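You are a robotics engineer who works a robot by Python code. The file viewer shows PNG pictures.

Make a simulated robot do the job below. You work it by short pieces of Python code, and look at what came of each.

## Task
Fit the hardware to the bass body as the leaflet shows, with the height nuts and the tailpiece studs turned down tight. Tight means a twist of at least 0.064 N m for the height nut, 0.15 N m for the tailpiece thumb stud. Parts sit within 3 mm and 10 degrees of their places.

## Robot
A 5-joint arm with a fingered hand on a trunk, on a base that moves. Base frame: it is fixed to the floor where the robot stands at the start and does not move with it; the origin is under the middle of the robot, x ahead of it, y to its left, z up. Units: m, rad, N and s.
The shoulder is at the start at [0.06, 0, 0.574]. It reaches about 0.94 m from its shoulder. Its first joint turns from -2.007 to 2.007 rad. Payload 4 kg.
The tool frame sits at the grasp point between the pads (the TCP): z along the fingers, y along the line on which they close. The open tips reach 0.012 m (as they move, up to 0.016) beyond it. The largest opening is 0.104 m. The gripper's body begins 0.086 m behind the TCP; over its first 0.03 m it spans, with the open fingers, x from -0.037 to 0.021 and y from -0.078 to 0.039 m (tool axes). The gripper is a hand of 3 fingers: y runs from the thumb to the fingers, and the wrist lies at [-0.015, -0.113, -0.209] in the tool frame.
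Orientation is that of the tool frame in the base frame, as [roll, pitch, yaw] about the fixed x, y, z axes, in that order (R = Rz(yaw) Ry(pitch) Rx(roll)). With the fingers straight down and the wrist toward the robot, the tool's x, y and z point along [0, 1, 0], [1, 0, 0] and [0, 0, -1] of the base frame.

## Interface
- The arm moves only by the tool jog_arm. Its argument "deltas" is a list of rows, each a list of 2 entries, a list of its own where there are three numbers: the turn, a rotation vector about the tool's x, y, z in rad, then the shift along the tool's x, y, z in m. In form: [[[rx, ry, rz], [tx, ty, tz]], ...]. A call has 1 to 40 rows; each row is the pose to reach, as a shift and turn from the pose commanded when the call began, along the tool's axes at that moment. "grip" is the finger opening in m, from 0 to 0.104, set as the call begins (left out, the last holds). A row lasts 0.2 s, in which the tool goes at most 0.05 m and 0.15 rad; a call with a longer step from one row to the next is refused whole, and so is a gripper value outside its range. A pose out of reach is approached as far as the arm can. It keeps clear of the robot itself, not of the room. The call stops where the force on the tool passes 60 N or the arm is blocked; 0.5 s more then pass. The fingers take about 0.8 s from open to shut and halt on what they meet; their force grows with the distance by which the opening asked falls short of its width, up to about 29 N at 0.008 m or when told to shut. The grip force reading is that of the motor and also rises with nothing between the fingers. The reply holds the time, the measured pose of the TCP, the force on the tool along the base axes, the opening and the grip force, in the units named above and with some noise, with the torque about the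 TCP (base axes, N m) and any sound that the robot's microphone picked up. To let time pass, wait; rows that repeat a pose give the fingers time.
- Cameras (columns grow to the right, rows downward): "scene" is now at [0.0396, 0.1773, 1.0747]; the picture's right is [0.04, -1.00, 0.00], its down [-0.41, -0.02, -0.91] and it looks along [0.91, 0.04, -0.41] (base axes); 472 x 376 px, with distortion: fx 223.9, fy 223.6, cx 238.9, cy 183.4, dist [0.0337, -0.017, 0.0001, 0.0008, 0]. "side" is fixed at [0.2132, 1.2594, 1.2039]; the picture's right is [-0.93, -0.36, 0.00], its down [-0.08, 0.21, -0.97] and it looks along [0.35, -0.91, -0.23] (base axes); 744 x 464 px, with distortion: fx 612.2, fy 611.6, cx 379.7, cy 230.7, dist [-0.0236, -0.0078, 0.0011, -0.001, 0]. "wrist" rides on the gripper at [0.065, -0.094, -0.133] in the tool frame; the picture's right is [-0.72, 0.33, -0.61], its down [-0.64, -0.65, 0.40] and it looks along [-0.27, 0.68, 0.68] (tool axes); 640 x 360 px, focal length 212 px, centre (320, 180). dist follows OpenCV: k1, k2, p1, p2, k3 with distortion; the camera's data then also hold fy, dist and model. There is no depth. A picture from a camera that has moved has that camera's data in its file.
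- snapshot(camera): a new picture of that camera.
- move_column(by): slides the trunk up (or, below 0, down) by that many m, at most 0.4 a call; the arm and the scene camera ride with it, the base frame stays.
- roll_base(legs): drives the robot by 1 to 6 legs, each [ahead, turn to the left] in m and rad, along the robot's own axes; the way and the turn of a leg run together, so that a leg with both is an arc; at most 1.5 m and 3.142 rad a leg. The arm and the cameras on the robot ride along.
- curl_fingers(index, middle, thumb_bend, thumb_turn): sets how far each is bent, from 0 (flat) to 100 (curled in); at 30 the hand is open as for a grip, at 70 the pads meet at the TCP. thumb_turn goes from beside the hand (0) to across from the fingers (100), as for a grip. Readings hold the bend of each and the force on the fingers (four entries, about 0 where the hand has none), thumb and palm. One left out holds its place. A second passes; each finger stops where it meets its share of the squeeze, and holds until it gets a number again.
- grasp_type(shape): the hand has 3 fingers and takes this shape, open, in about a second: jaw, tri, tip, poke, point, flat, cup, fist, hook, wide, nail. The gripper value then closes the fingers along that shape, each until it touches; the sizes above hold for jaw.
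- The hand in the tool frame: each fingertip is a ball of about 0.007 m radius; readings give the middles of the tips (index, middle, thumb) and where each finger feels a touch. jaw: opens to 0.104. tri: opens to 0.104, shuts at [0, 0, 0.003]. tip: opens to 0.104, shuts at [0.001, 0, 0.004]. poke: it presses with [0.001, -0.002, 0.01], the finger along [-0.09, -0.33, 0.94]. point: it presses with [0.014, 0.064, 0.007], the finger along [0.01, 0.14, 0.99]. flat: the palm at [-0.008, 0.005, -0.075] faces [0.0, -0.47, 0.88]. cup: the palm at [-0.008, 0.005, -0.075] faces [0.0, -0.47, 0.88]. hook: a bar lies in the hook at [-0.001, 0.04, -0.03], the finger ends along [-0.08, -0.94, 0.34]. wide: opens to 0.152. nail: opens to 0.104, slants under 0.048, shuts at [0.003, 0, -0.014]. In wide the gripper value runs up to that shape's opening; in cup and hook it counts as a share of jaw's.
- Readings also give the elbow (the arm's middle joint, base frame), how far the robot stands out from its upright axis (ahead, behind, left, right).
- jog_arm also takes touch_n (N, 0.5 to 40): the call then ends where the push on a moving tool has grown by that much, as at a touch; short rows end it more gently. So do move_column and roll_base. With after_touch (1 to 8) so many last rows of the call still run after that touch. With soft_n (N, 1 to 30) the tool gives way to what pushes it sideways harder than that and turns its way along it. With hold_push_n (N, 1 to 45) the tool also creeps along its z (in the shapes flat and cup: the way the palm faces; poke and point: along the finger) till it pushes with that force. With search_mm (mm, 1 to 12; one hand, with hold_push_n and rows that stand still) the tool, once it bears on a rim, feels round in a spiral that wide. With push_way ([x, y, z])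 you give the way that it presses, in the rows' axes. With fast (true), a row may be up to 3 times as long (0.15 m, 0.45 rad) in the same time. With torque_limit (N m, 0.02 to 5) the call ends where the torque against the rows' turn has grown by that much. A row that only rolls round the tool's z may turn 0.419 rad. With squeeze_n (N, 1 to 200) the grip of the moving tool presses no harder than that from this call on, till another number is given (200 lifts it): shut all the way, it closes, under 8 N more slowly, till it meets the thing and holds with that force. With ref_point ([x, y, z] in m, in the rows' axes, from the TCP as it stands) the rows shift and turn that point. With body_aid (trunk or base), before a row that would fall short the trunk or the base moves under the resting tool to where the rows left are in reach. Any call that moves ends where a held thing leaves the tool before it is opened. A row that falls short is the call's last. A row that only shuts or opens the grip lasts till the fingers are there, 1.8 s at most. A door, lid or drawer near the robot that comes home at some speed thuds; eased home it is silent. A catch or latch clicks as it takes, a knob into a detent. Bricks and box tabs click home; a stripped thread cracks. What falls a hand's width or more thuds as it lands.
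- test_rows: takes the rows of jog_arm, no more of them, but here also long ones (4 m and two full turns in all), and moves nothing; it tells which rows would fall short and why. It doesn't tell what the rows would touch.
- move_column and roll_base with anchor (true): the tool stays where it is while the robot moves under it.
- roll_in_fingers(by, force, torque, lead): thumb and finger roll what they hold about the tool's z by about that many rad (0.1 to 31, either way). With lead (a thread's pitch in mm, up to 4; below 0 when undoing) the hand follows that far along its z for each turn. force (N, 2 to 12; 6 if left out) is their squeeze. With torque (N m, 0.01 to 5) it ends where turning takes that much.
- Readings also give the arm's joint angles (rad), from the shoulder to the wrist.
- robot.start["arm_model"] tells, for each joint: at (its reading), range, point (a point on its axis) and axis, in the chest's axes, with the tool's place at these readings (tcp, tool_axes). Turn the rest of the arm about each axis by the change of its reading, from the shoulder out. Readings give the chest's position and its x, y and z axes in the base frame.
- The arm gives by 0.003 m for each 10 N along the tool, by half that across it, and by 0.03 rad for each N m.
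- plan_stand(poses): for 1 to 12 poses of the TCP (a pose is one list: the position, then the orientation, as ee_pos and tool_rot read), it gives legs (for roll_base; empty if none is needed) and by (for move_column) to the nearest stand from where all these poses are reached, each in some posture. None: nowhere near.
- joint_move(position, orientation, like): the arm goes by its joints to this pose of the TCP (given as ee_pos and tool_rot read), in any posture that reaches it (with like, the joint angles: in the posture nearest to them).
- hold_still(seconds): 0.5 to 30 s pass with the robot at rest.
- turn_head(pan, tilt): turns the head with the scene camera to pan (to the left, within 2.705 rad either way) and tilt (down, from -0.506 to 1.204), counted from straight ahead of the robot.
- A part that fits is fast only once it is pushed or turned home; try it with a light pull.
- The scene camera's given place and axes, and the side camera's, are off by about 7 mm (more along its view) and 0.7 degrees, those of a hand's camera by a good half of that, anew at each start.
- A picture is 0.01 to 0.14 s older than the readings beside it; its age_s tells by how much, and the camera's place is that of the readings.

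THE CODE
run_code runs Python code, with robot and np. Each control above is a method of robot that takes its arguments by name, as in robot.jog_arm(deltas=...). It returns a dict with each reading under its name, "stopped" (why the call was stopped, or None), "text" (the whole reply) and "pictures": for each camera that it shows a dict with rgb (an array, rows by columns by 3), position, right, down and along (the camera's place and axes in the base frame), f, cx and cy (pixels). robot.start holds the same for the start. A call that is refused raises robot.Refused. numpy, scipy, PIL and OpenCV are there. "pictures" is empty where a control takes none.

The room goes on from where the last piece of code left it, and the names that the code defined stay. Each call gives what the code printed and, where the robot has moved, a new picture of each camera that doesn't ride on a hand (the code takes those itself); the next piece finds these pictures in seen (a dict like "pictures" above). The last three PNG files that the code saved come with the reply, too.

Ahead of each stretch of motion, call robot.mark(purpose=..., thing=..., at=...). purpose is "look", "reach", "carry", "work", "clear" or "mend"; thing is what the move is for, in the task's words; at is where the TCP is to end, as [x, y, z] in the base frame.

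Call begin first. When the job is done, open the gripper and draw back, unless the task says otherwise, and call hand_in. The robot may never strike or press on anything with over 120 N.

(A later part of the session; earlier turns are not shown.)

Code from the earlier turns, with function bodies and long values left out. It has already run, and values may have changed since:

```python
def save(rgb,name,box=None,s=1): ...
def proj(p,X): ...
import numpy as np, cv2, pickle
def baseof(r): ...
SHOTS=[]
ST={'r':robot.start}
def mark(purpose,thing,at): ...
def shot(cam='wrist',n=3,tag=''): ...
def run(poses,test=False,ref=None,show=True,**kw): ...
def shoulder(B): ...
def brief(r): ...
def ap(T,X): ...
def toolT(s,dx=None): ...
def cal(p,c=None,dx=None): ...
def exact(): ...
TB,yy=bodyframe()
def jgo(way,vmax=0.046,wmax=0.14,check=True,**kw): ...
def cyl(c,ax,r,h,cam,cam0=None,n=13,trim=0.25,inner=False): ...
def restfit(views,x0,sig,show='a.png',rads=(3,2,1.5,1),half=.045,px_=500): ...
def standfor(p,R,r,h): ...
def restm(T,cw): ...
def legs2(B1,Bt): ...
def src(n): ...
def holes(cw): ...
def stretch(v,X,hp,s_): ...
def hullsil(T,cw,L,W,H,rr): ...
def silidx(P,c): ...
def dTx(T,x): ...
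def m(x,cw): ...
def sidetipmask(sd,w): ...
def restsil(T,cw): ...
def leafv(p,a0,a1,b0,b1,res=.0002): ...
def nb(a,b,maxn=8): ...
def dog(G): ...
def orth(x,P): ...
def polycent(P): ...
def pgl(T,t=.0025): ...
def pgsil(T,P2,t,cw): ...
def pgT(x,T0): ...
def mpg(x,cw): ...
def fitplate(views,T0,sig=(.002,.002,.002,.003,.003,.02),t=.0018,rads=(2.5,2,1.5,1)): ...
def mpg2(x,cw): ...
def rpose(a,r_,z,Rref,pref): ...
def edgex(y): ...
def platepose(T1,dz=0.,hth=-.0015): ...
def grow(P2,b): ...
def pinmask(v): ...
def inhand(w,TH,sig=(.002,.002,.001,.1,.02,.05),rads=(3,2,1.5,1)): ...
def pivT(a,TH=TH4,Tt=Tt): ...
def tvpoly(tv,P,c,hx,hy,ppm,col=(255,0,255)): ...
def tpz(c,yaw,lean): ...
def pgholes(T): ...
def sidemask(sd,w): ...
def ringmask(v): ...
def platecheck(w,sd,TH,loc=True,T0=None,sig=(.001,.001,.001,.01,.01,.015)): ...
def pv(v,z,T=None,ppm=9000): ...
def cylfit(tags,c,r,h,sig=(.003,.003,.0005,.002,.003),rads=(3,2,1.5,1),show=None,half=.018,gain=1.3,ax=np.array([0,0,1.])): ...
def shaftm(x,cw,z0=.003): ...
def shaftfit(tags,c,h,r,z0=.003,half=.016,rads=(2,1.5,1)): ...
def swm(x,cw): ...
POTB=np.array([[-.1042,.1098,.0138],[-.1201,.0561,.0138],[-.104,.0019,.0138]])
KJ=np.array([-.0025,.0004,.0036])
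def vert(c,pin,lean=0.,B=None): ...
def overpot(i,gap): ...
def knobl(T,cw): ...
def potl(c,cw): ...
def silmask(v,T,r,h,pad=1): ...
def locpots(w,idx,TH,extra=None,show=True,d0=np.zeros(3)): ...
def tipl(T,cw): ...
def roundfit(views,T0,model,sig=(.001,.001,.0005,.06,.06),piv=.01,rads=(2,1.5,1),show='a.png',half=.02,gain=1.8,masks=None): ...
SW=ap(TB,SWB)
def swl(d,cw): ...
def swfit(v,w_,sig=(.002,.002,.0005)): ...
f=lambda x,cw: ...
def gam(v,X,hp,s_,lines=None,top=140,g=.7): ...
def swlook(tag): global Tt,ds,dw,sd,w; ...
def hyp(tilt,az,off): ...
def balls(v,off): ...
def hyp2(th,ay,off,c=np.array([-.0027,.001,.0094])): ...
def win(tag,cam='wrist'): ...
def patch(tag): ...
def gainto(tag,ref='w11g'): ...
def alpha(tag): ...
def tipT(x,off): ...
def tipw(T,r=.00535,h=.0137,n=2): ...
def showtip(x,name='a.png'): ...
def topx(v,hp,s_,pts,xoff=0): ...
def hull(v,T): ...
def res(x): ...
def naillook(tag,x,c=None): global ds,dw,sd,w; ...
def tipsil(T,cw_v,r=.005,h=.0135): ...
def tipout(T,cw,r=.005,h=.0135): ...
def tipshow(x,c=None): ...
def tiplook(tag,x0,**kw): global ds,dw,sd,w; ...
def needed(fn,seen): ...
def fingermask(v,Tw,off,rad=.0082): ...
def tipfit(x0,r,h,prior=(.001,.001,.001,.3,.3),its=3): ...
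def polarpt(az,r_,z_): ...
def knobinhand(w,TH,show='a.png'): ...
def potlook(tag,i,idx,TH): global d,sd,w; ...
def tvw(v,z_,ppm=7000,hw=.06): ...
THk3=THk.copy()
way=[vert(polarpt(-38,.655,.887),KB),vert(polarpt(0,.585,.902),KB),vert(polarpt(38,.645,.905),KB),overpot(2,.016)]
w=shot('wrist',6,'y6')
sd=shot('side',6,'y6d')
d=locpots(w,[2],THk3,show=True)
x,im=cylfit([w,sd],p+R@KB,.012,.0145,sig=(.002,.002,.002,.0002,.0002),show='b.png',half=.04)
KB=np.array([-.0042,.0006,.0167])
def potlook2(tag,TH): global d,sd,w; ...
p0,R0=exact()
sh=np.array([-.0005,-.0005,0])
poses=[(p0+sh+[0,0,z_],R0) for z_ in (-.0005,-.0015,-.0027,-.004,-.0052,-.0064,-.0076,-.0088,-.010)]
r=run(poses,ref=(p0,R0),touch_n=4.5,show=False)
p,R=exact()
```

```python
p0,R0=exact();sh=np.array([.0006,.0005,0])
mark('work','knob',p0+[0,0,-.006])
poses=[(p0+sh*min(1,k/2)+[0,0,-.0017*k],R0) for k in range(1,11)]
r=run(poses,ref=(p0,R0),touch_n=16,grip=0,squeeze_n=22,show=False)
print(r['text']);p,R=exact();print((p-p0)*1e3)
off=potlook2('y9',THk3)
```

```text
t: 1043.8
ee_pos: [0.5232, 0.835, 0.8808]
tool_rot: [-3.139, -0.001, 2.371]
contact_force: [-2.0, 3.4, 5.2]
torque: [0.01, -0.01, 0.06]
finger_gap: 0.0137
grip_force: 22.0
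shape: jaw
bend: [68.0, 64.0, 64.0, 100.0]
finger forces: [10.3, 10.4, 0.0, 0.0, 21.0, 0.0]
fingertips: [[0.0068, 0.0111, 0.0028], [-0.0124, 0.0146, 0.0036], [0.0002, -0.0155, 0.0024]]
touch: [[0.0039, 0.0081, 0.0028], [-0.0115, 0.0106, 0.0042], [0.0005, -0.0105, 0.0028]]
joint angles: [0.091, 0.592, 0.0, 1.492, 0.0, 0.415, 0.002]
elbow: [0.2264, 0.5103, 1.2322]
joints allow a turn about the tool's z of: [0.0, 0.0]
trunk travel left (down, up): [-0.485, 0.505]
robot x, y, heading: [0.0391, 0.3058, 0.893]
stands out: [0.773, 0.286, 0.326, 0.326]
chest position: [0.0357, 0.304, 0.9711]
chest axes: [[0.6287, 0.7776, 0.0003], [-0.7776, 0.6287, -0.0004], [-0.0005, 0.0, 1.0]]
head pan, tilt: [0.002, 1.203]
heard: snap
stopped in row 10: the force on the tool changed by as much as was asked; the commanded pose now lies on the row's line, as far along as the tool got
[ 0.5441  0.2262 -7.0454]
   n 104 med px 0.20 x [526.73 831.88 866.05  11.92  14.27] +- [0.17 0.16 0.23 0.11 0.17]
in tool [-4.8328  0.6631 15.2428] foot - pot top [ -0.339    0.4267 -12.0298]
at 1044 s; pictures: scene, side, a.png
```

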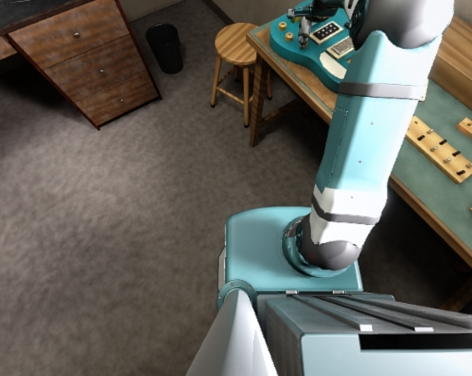

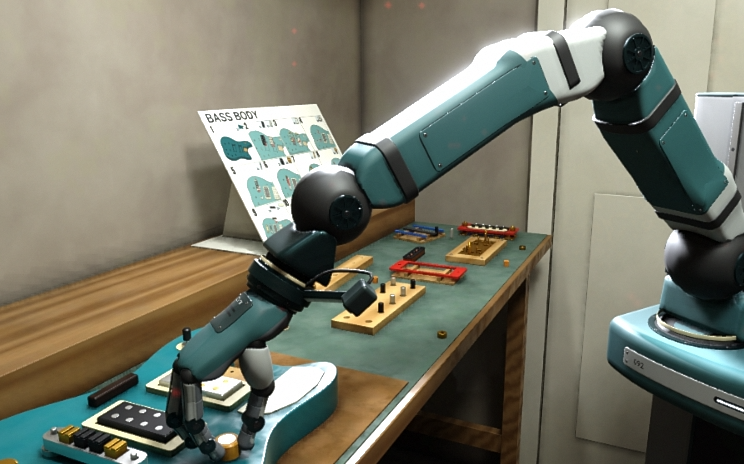

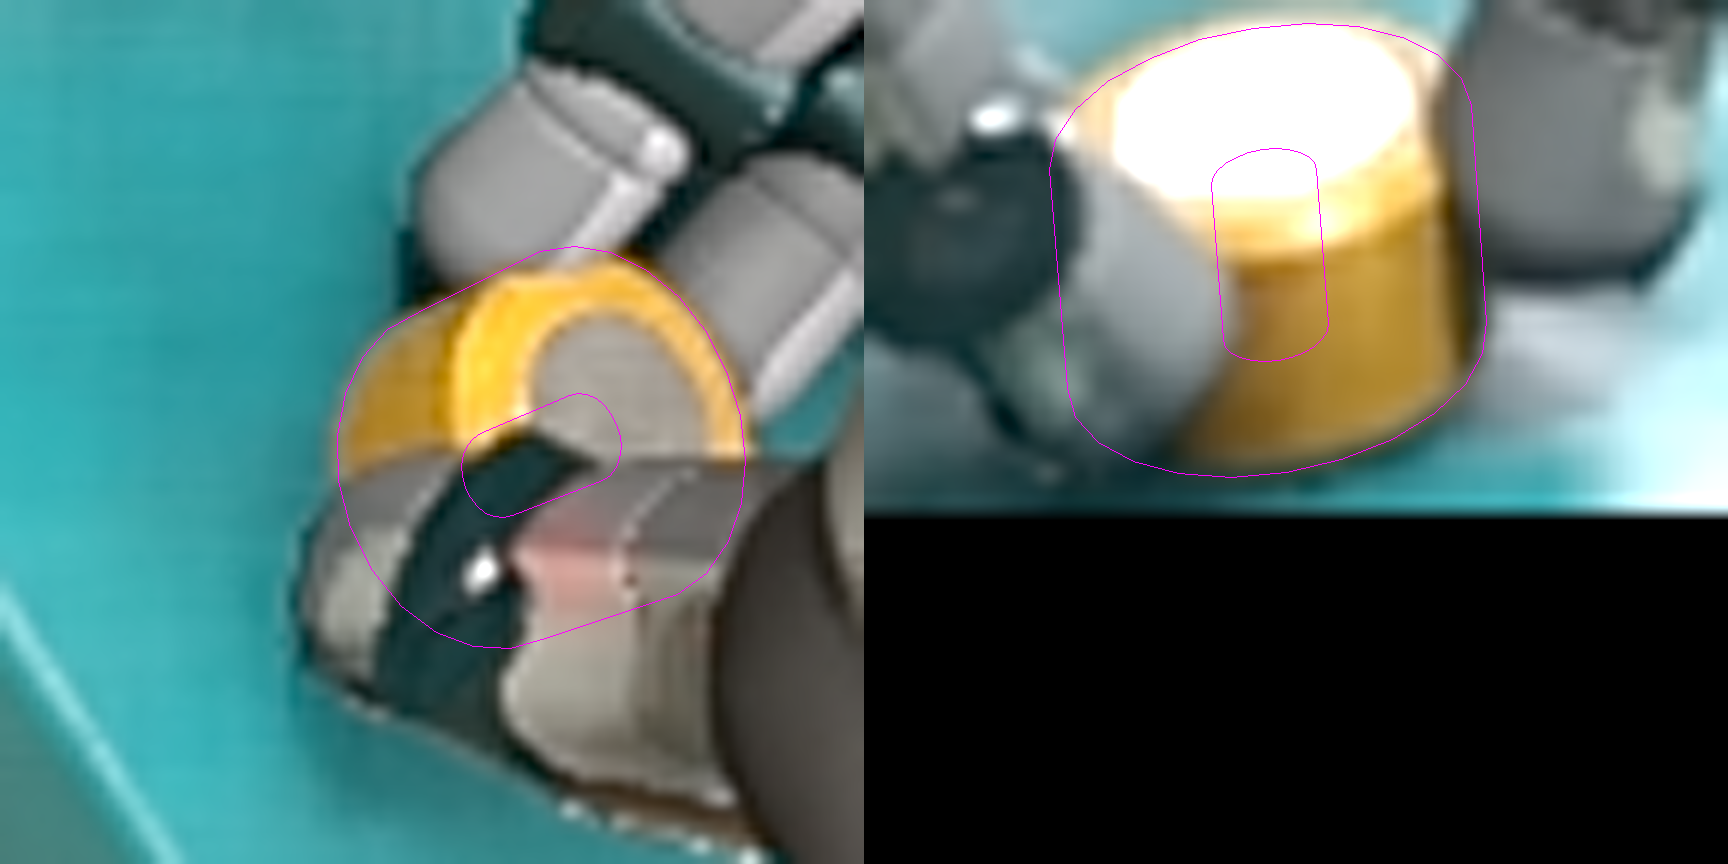

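```python
p0,R0=exact()
mark('work','knob',p0+[0,0,.001])
r=run([(p0+np.array([0,.0005,k]),R0) for k in (.003,.0055,.0065,.0065,.0065)],ref=(p0,R0),show=False)
brief(r);p,R=exact();print((p-p0)*1e3)
off=potlook2('y10',THk3)
# where would the body lie in the hand camera for some draw-back poses?
Tw=toolT(w);cw_=cal(w);Cr=Tw[:3,:3].T@np.c_[cw_['right'],cw_['down'],cw_['along']];Cp=ap(np.linalg.inv(Tw),cw_['position'])
KP={'sw':SW,'pot0':ap(TB,POTB[0]),'pot2':ap(TB,POTB[2]),'tailfar':np.array([.685,.945,.885]),'tailnear':np.array([.59,.95,.885]),'saddles':np.array([.635,.885,.89]),'thumb':np.array([.714,.778,.875]),'guard':np.array([.52,.66,.867]),'neckpu':np.array([.627,.735,.88])}
for az,r_,z_,ln in ((45,.55,.97,0),(35,.55,.98,0),(25,.55,1.0,0),(50,.6,1.0,0),(60,.62,1.0,0),(55,.62,.98,0)):
    pp,RR=vert(polarpt(az,r_,z_),KJ);out={}
    for k_,P_ in KP.items():
        q_=Cr.T@(RR.T@(P_-pp)-Cp);out[k_]=(int(320+212*q_[0]/q_[2]),int(180+212*q_[1]/q_[2]))
    print(az,r_,z_,out)
```

```text
t 1044.8 F [-2.1, 3.1, -4.0] T [0.03, -0.04, -0.01] gap 0.0136 gf 22.3 ff [10.9, 12.2, 0.0, 0.0, 20.3] q [0.091 0.588 1.491 0.424 0.002] B [0.0362 0.3045 0.8909 0.9711]
   >> mean force: [-1.39, 3.01, -3.92] | touch: [[0.0044, 0.0085, 0.0041], [-0.0099, 0.0115, 0.0046], [-0.0006, -0.0111, 0.002]]
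[-0.1079 -0.0018  1.4105]
   n 114 med px 0.19 x [526.07 832.08 866.72  11.63  14.3 ] +- [0.16 0.16 0.21 0.1  0.17]
in tool [-4.2987  0.5048 15.9805] foot - pot top [ -1.0013   0.6361 -11.3606]
45 0.55 0.97 {'sw': (413, 267), 'pot0': (279, 109), 'pot2': (294, 170), 'tailfar': (344, 119), 'tailnear': (308, 108), 'saddles': (339, 141), 'thumb': (378, 196), 'guard': (321, 302), 'neckpu': (361, 224)}
35 0.55 0.98 {'sw': (367, 215), 'pot0': (193, 55), 'pot2': (216, 123), 'tailfar': (283, 69), 'tailnear': (233, 55), 'saddles': (275, 91), 'thumb': (328, 149), 'guard': (258, 256), 'neckpu': (305, 176)}
25 0.55 1.0 {'sw': (311, 170), 'pot0': (60, -3), 'pot2': (102, 77), 'tailfar': (198, 17), 'tailnear': (122, -2), 'saddles': (185, 40), 'thumb': (264, 106), 'guard': (175, 220), 'neckpu': (232, 134)}
50 0.6 1.0 {'sw': (417, 328), 'pot0': (289, 162), 'pot2': (300, 228), 'tailfar': (353, 165), 'tailnear': (318, 158), 'saddles': (346, 191), 'thumb': (384, 246), 'guard': (318, 376), 'neckpu': (364, 282)}
60 0.62 1.0 {'sw': (457, 418), 'pot0': (341, 221), 'pot2': (349, 292), 'tailfar': (396, 224), 'tailnear': (366, 217), 'saddles': (391, 253), 'thumb': (423, 315), 'guard': (361, 466), 'neckpu': (406, 357)}
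55 0.62 0.98 {'sw': (450, 381), 'pot0': (322, 191), 'pot2': (332, 264), 'tailfar': (382, 194), 'tailnear': (349, 187), 'saddles': (377, 223), 'thumb': (413, 283), 'guard': (350, 438), 'neckpu': (396, 325)}
at 1045 s; pictures: scene, side, a.png
```

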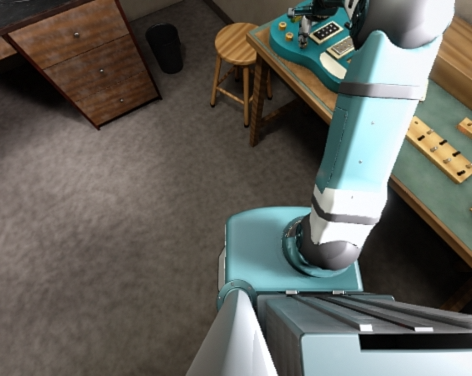

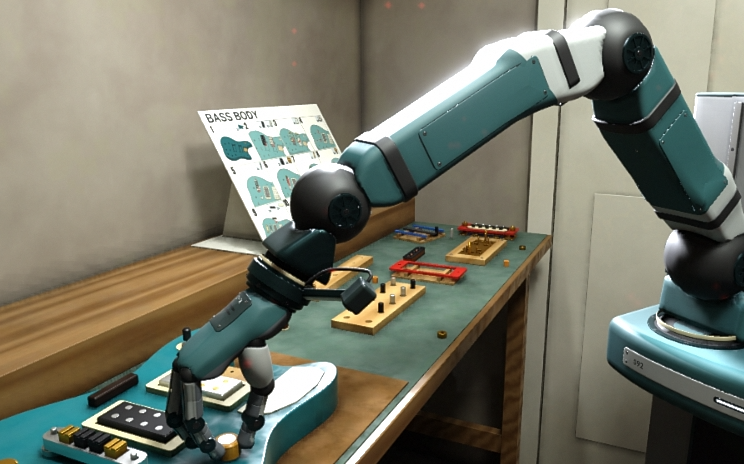

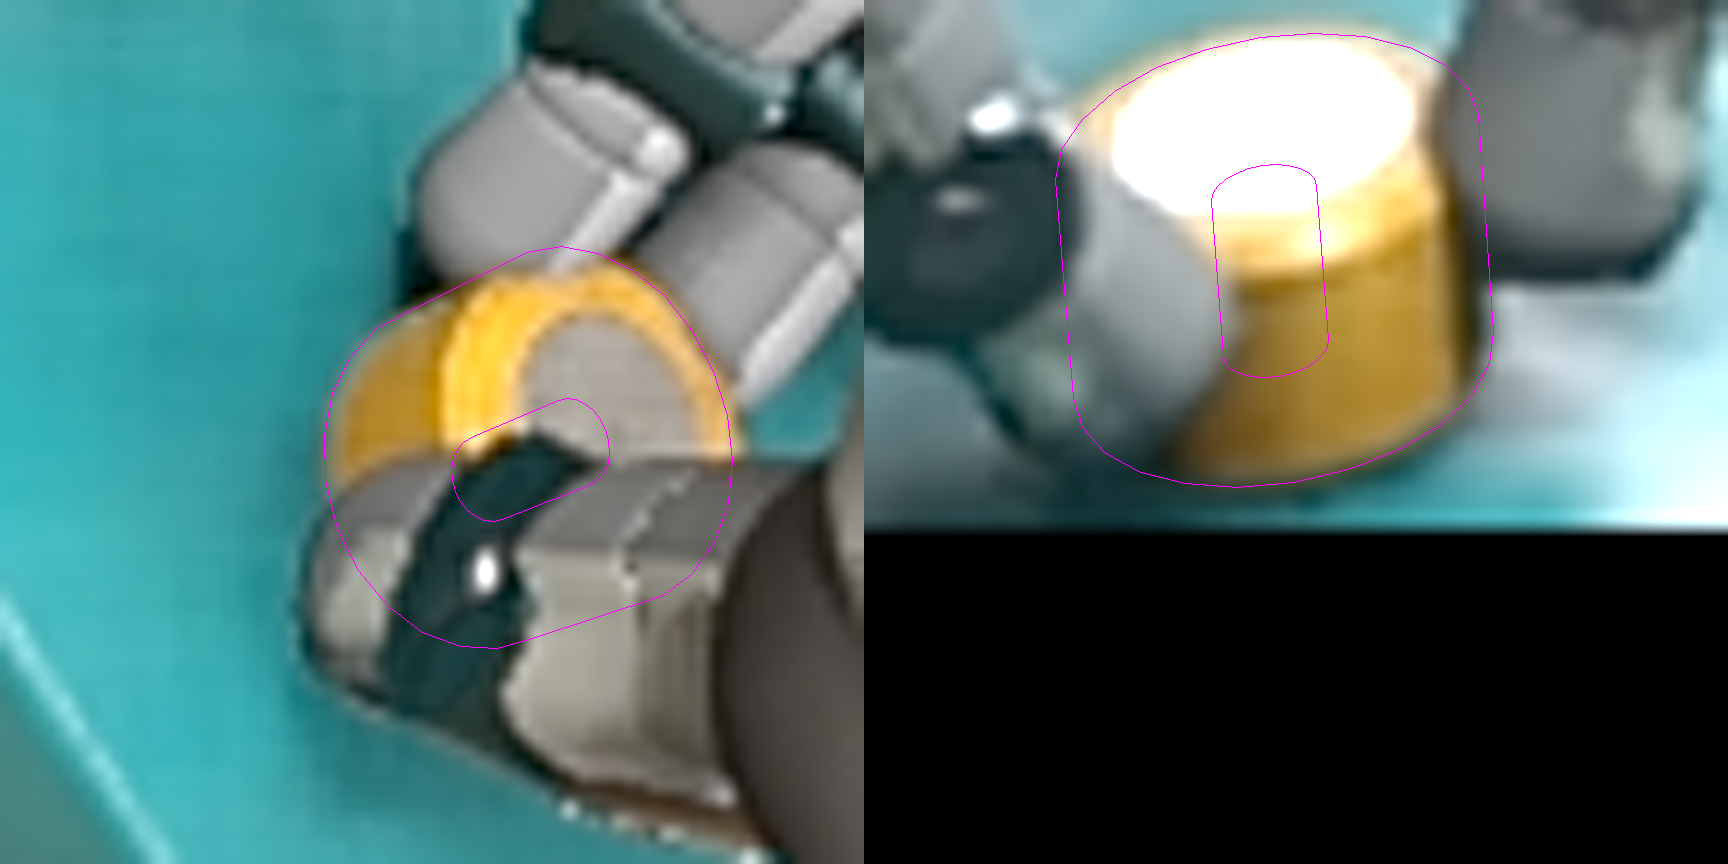

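```python
p0,R0=exact()
pe,Re=vert(polarpt(28,.52,1.0),KJ)
mark('clear','knob',pe)
r=run([(p0+[0,0,z_],R0) for z_ in (-.001,.004,.016,.034)],ref=(p0,R0),grip=.030,show=False);brief(r)
r=jgo([vert(polarpt(43,.63,.955),KJ),(pe,Re)],grip=.09)
w=shot('wrist',8,'z1');sd=shot('side',8,'z1d');sc=shot('scene',8,'z1s')
save(w['rgb'],'a.png',box=(60,0,400,300),s=5)
save(sd['rgb'],'b.png',box=(0,310,380,464),s=5)
```

```text
t 1047.5 F [0.4, -0.5, -0.2] T [0.0, 0.01, 0.05] gap 0.0302 gf 0.0 ff [0.0, 0.0, 0.1, 0.0, 0.0] q [0.091 0.548 1.449 0.503 0.002] B [0.0361 0.304  0.8909 0.9712]
   path clear 0.321 min z 0.919
t 1049.8 F [0.7, 0.2, 0.3] T [0.01, 0.0, 0.02] gap 0.0894 gf 0.1 ff [0.1, 0.1, 0.1, 0.0, 0.1] q [0.426 0.077 1.864 0.555 0.   ] B [0.0363 0.304  0.8909 0.9712]
   at [0.5331 0.5973 1.0047] err mm [1.5466 0.5523 1.125 ] deg [-0.0287 -0.0155  0.026 ]
at 1050 s; pictures: scene, side, a.png, b.png
```

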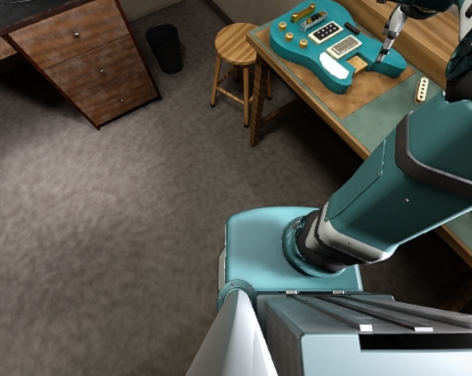

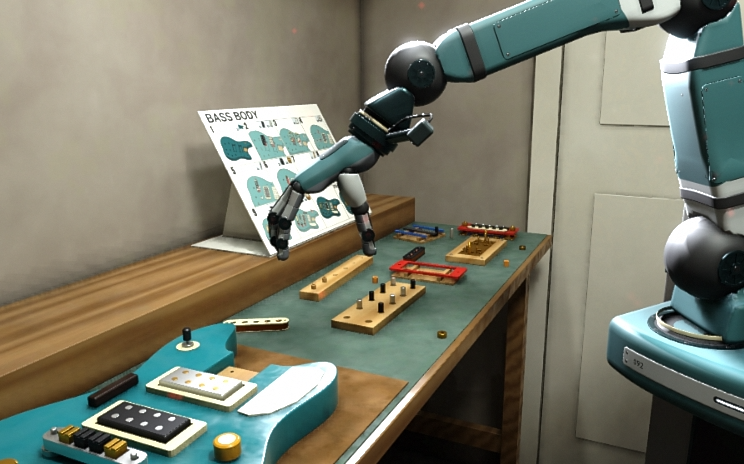

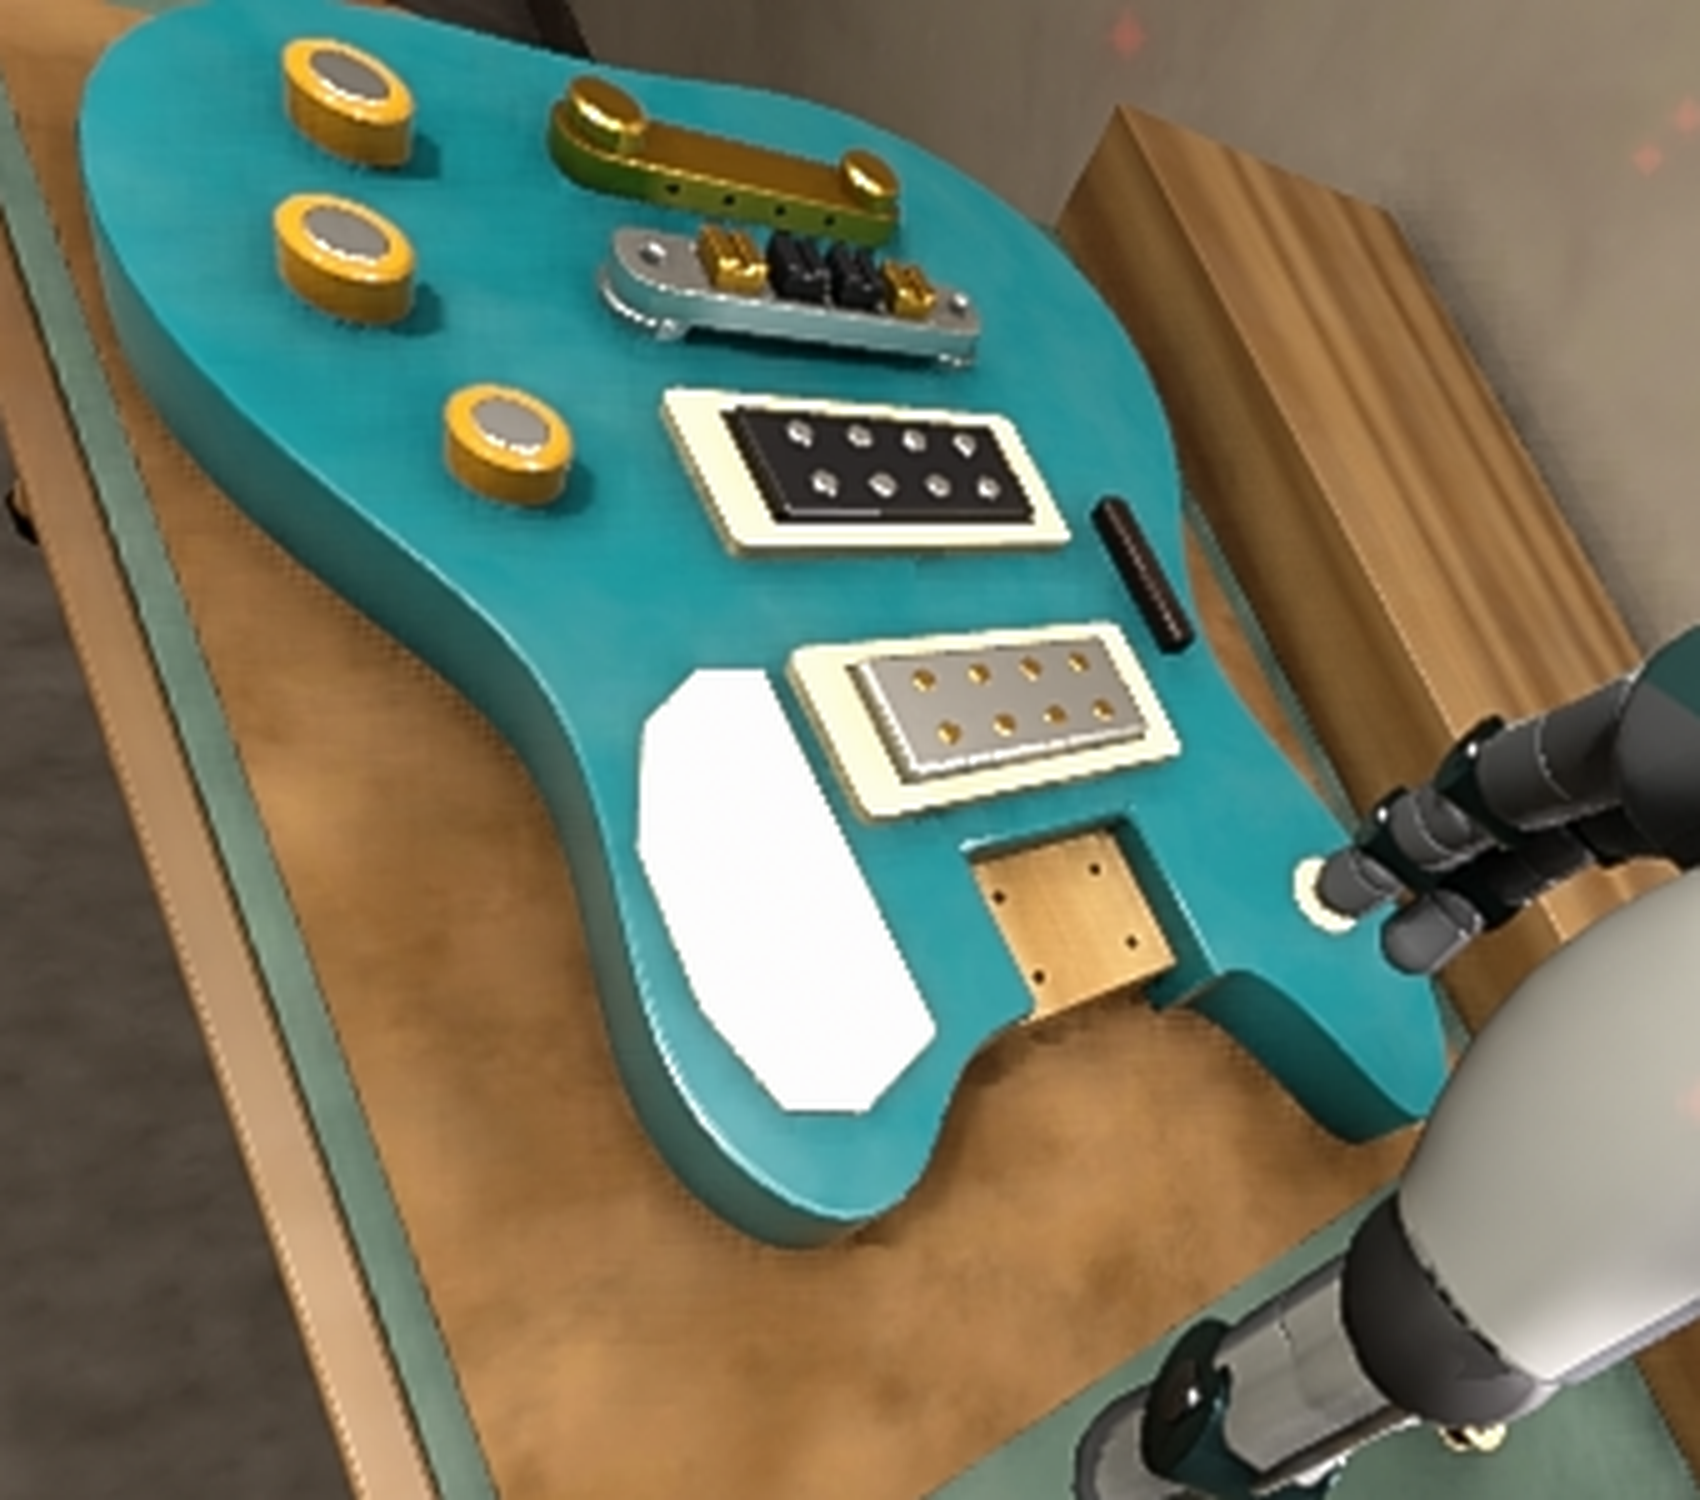

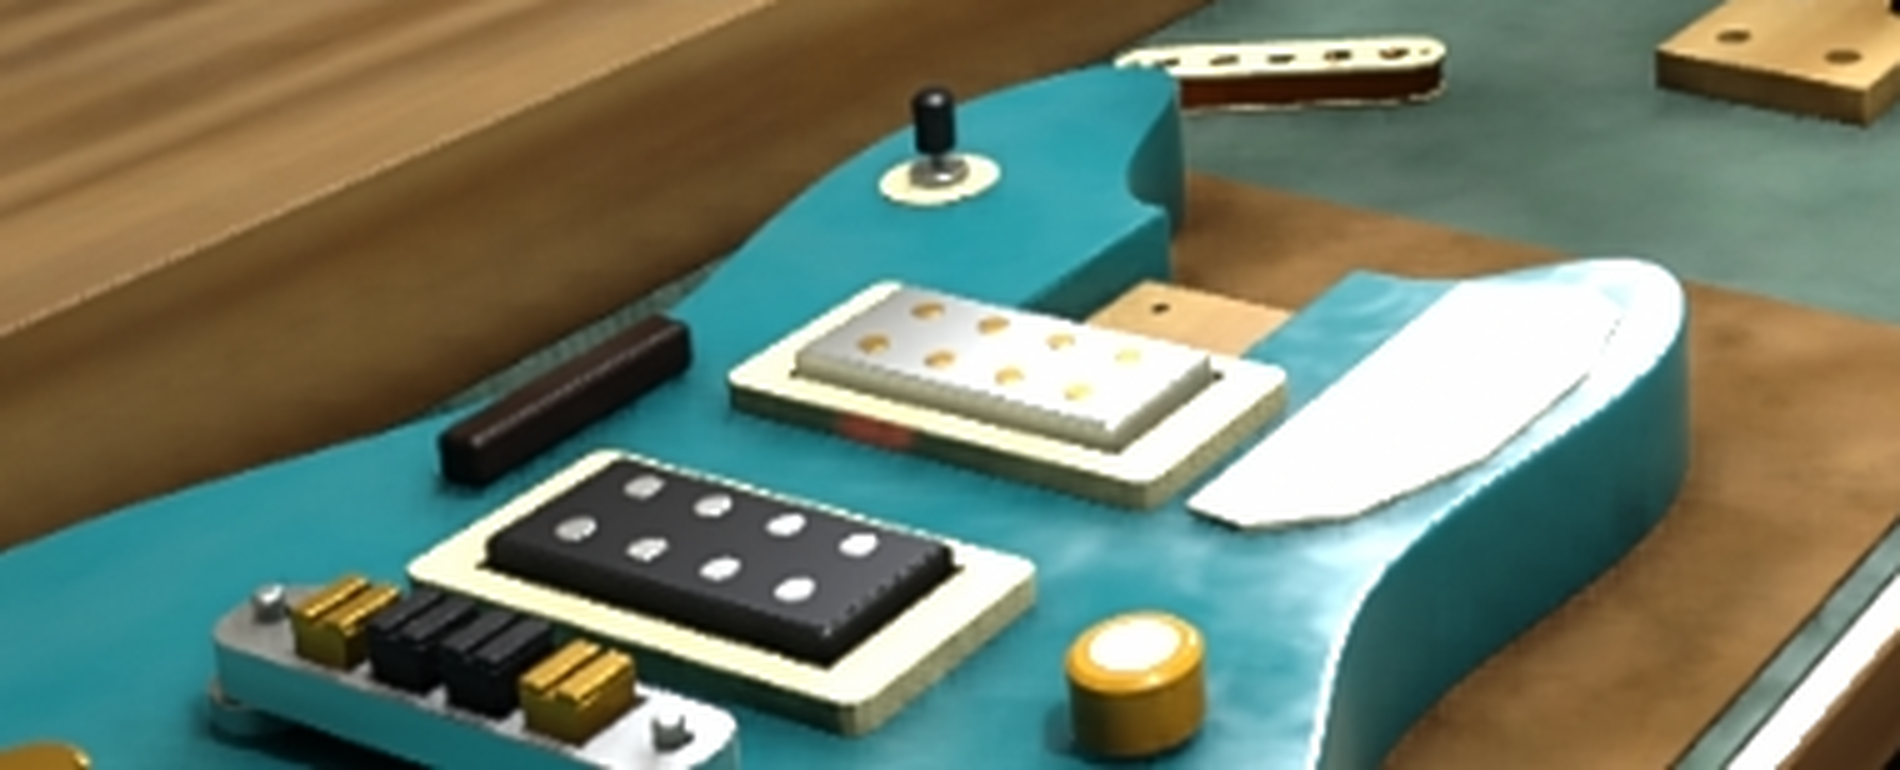

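```python
s0=robot.start['pictures']['side']['rgb']
box=(220,205,560,365)
def crop_(rgb): 
    a_=np.asarray(rgb,np.float32)[box[1]:box[3],box[0]:box[2]];return np.clip(cv2.resize(a_,None,fx=5,fy=5,interpolation=cv2.INTER_CUBIC),0,255).astype(np.uint8)
save(np.vstack([crop_(s0),crop_(sd['rgb'])]),'a.png')
# best stored views of the leaflet
LC=np.array([.80,.10,.985]);best=[]
for s_ in SHOTS:
    c_=cal(s_);v_=LC-np.array(c_['position']);zc=v_@np.array(c_['along'])
    if zc<=0.05: continue
    uv=proj(c_,LC)[0];H_,W_=np.shape(s_['rgb'])[:2]
    if 0<uv[0]<W_ and 0<uv[1]<H_ and s_['cam']!='side': best.append((round(s_['f']/zc),s_['tag'],s_['cam'],s_['state']['t'],np.round(uv).tolist()))
best.sort(reverse=True);print(best[:25])
print([(s_['tag'],s_['state']['t']) for s_ in SHOTS[:30]])
```

```text
[(1497, 'n2c', 'wrist', 359.9, [590.0, 66.0]), (1422, 'n2b', 'wrist', 356.8, [565.0, 83.0]), (1394, 'r3', 'wrist', 842.0, [511.0, 97.0]), (1364, 's2c', 'wrist', 747.8, [500.0, 72.0]), (1317, 'r2', 'wrist', 839.2, [485.0, 105.0]), (1251, 'u0w', 'wrist', 843.6, [460.0, 112.0]), (1251, 'r4', 'wrist', 843.6, [460.0, 112.0]), (1185, 's1c', 'wrist', 646.1, [527.0, 120.0]), (1175, 'leafR', 'wrist', 11.5, [45.0, 177.0]), (1173, 's2d', 'wrist', 749.4, [448.0, 105.0]), (1154, 'n2a', 'wrist', 355.5, [495.0, 120.0]), (1148, 'rb3', 'wrist', 93.1, [418.0, 24.0]), (1122, 'm4', 'wrist', 893.5, [595.0, 310.0]), (1121, 's1b', 'wrist', 643.4, [504.0, 132.0]), (1120, 'm3', 'wrist', 892.0, [592.0, 310.0]), (1113, 's2a', 'wrist', 744.3, [447.0, 99.0]), (1083, 'm6', 'wrist', 894.7, [575.0, 309.0]), (1083, 'm5', 'wrist', 894.7, [575.0, 309.0]), (1074, 'bp4', 'wrist', 36.6, [627.0, 277.0]), (1073, 'bp5', 'wrist', 37.7, [627.0, 277.0]), (1066, 'r1', 'wrist', 837.8, [435.0, 116.0]), (1066, 'n1c', 'wrist',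 162.8, [558.0, 107.0]), (1063, 'n1d', 'wrist', 164.2, [558.0, 106.0]), (1046, 's1d', 'wrist', 648.1, [479.0, 143.0]), (1038, 'm2', 'wrist', 889.2, [556.0, 308.0])]
[('', 6.6), ('', 6.6), ('', 6.6), ('leafR', 11.5), ('leafL', 13.6), ('handL', 13.6), ('base', 14.8), ('h1', 17.0), ('afterdrive', 24.3), ('body1', 28.7), ('bp1', 31.6), ('side_bp1', 31.6), ('bp2', 32.5), ('tipshape', 32.5), ('bp3', 34.1), ('side_bp3', 34.1), ('bp4', 36.6), ('bp5', 37.7), ('bp6', 39.5), ('bp7', 44.4), ('side_bp7', 44.4), ('bp8', 45.9), ('side_bp8', 45.9), ('bp9', 48.2), ('side_bp9', 48.2), ('bp10', 53.2), ('side_bp10', 53.2), ('cp1', 57.5), ('side_cp1', 57.5), ('cp2', 60.0)]
at 1050 s; pictures: a.png
```

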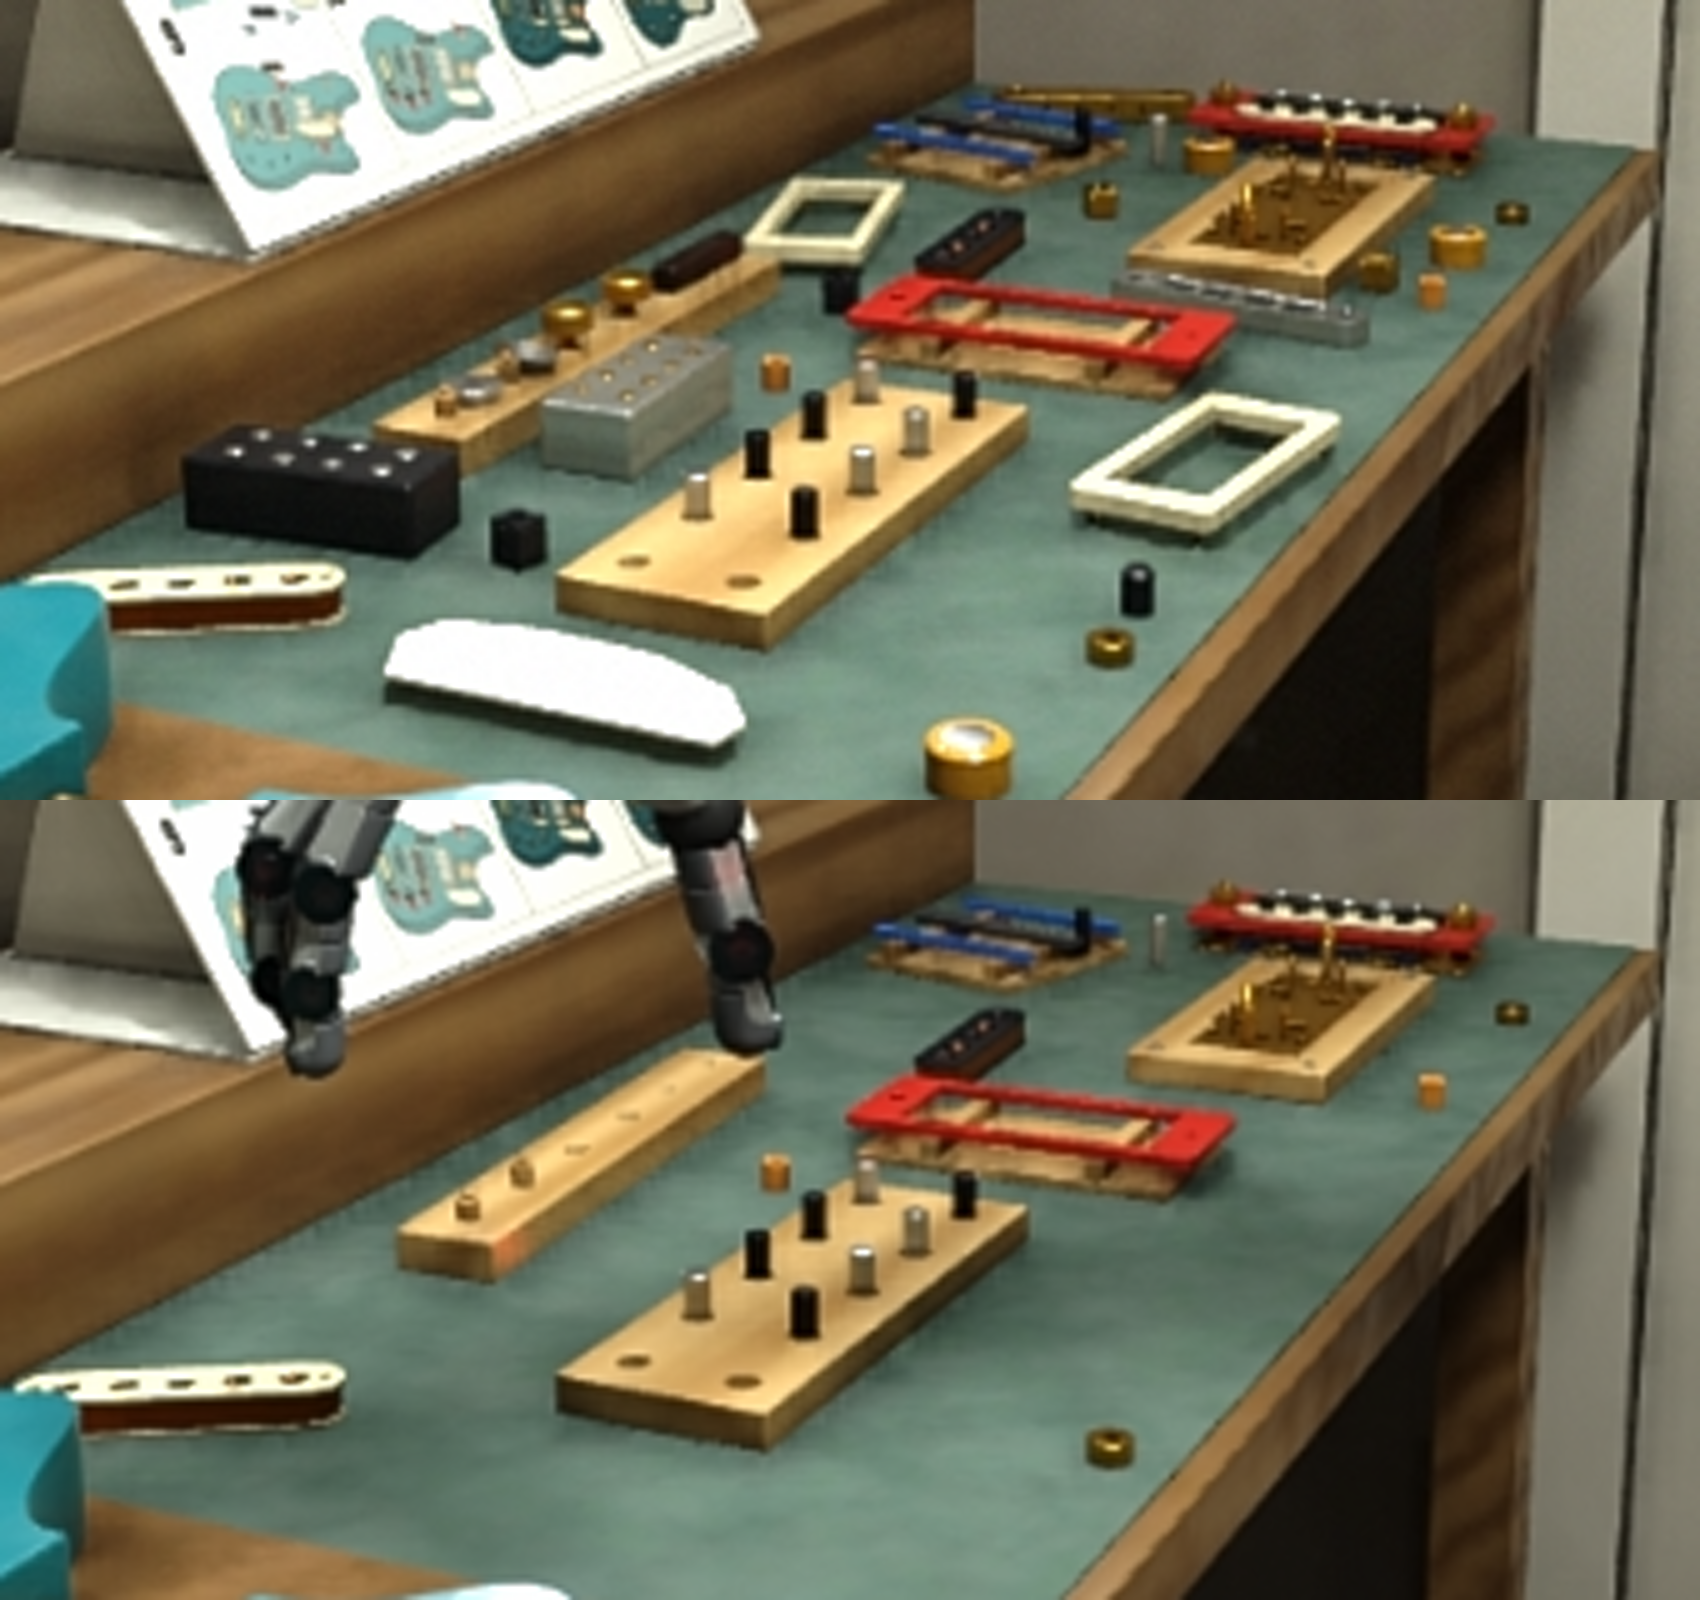

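```python
S={s['tag']:s for s in SHOTS}
save(S['leafR']['rgb'],'a.png',s=3);save(S['leafL']['rgb'],'b.png',s=3)
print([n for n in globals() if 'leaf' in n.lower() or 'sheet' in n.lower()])
```

```text
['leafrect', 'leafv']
at 1050 s; pictures: a.png, b.png
```

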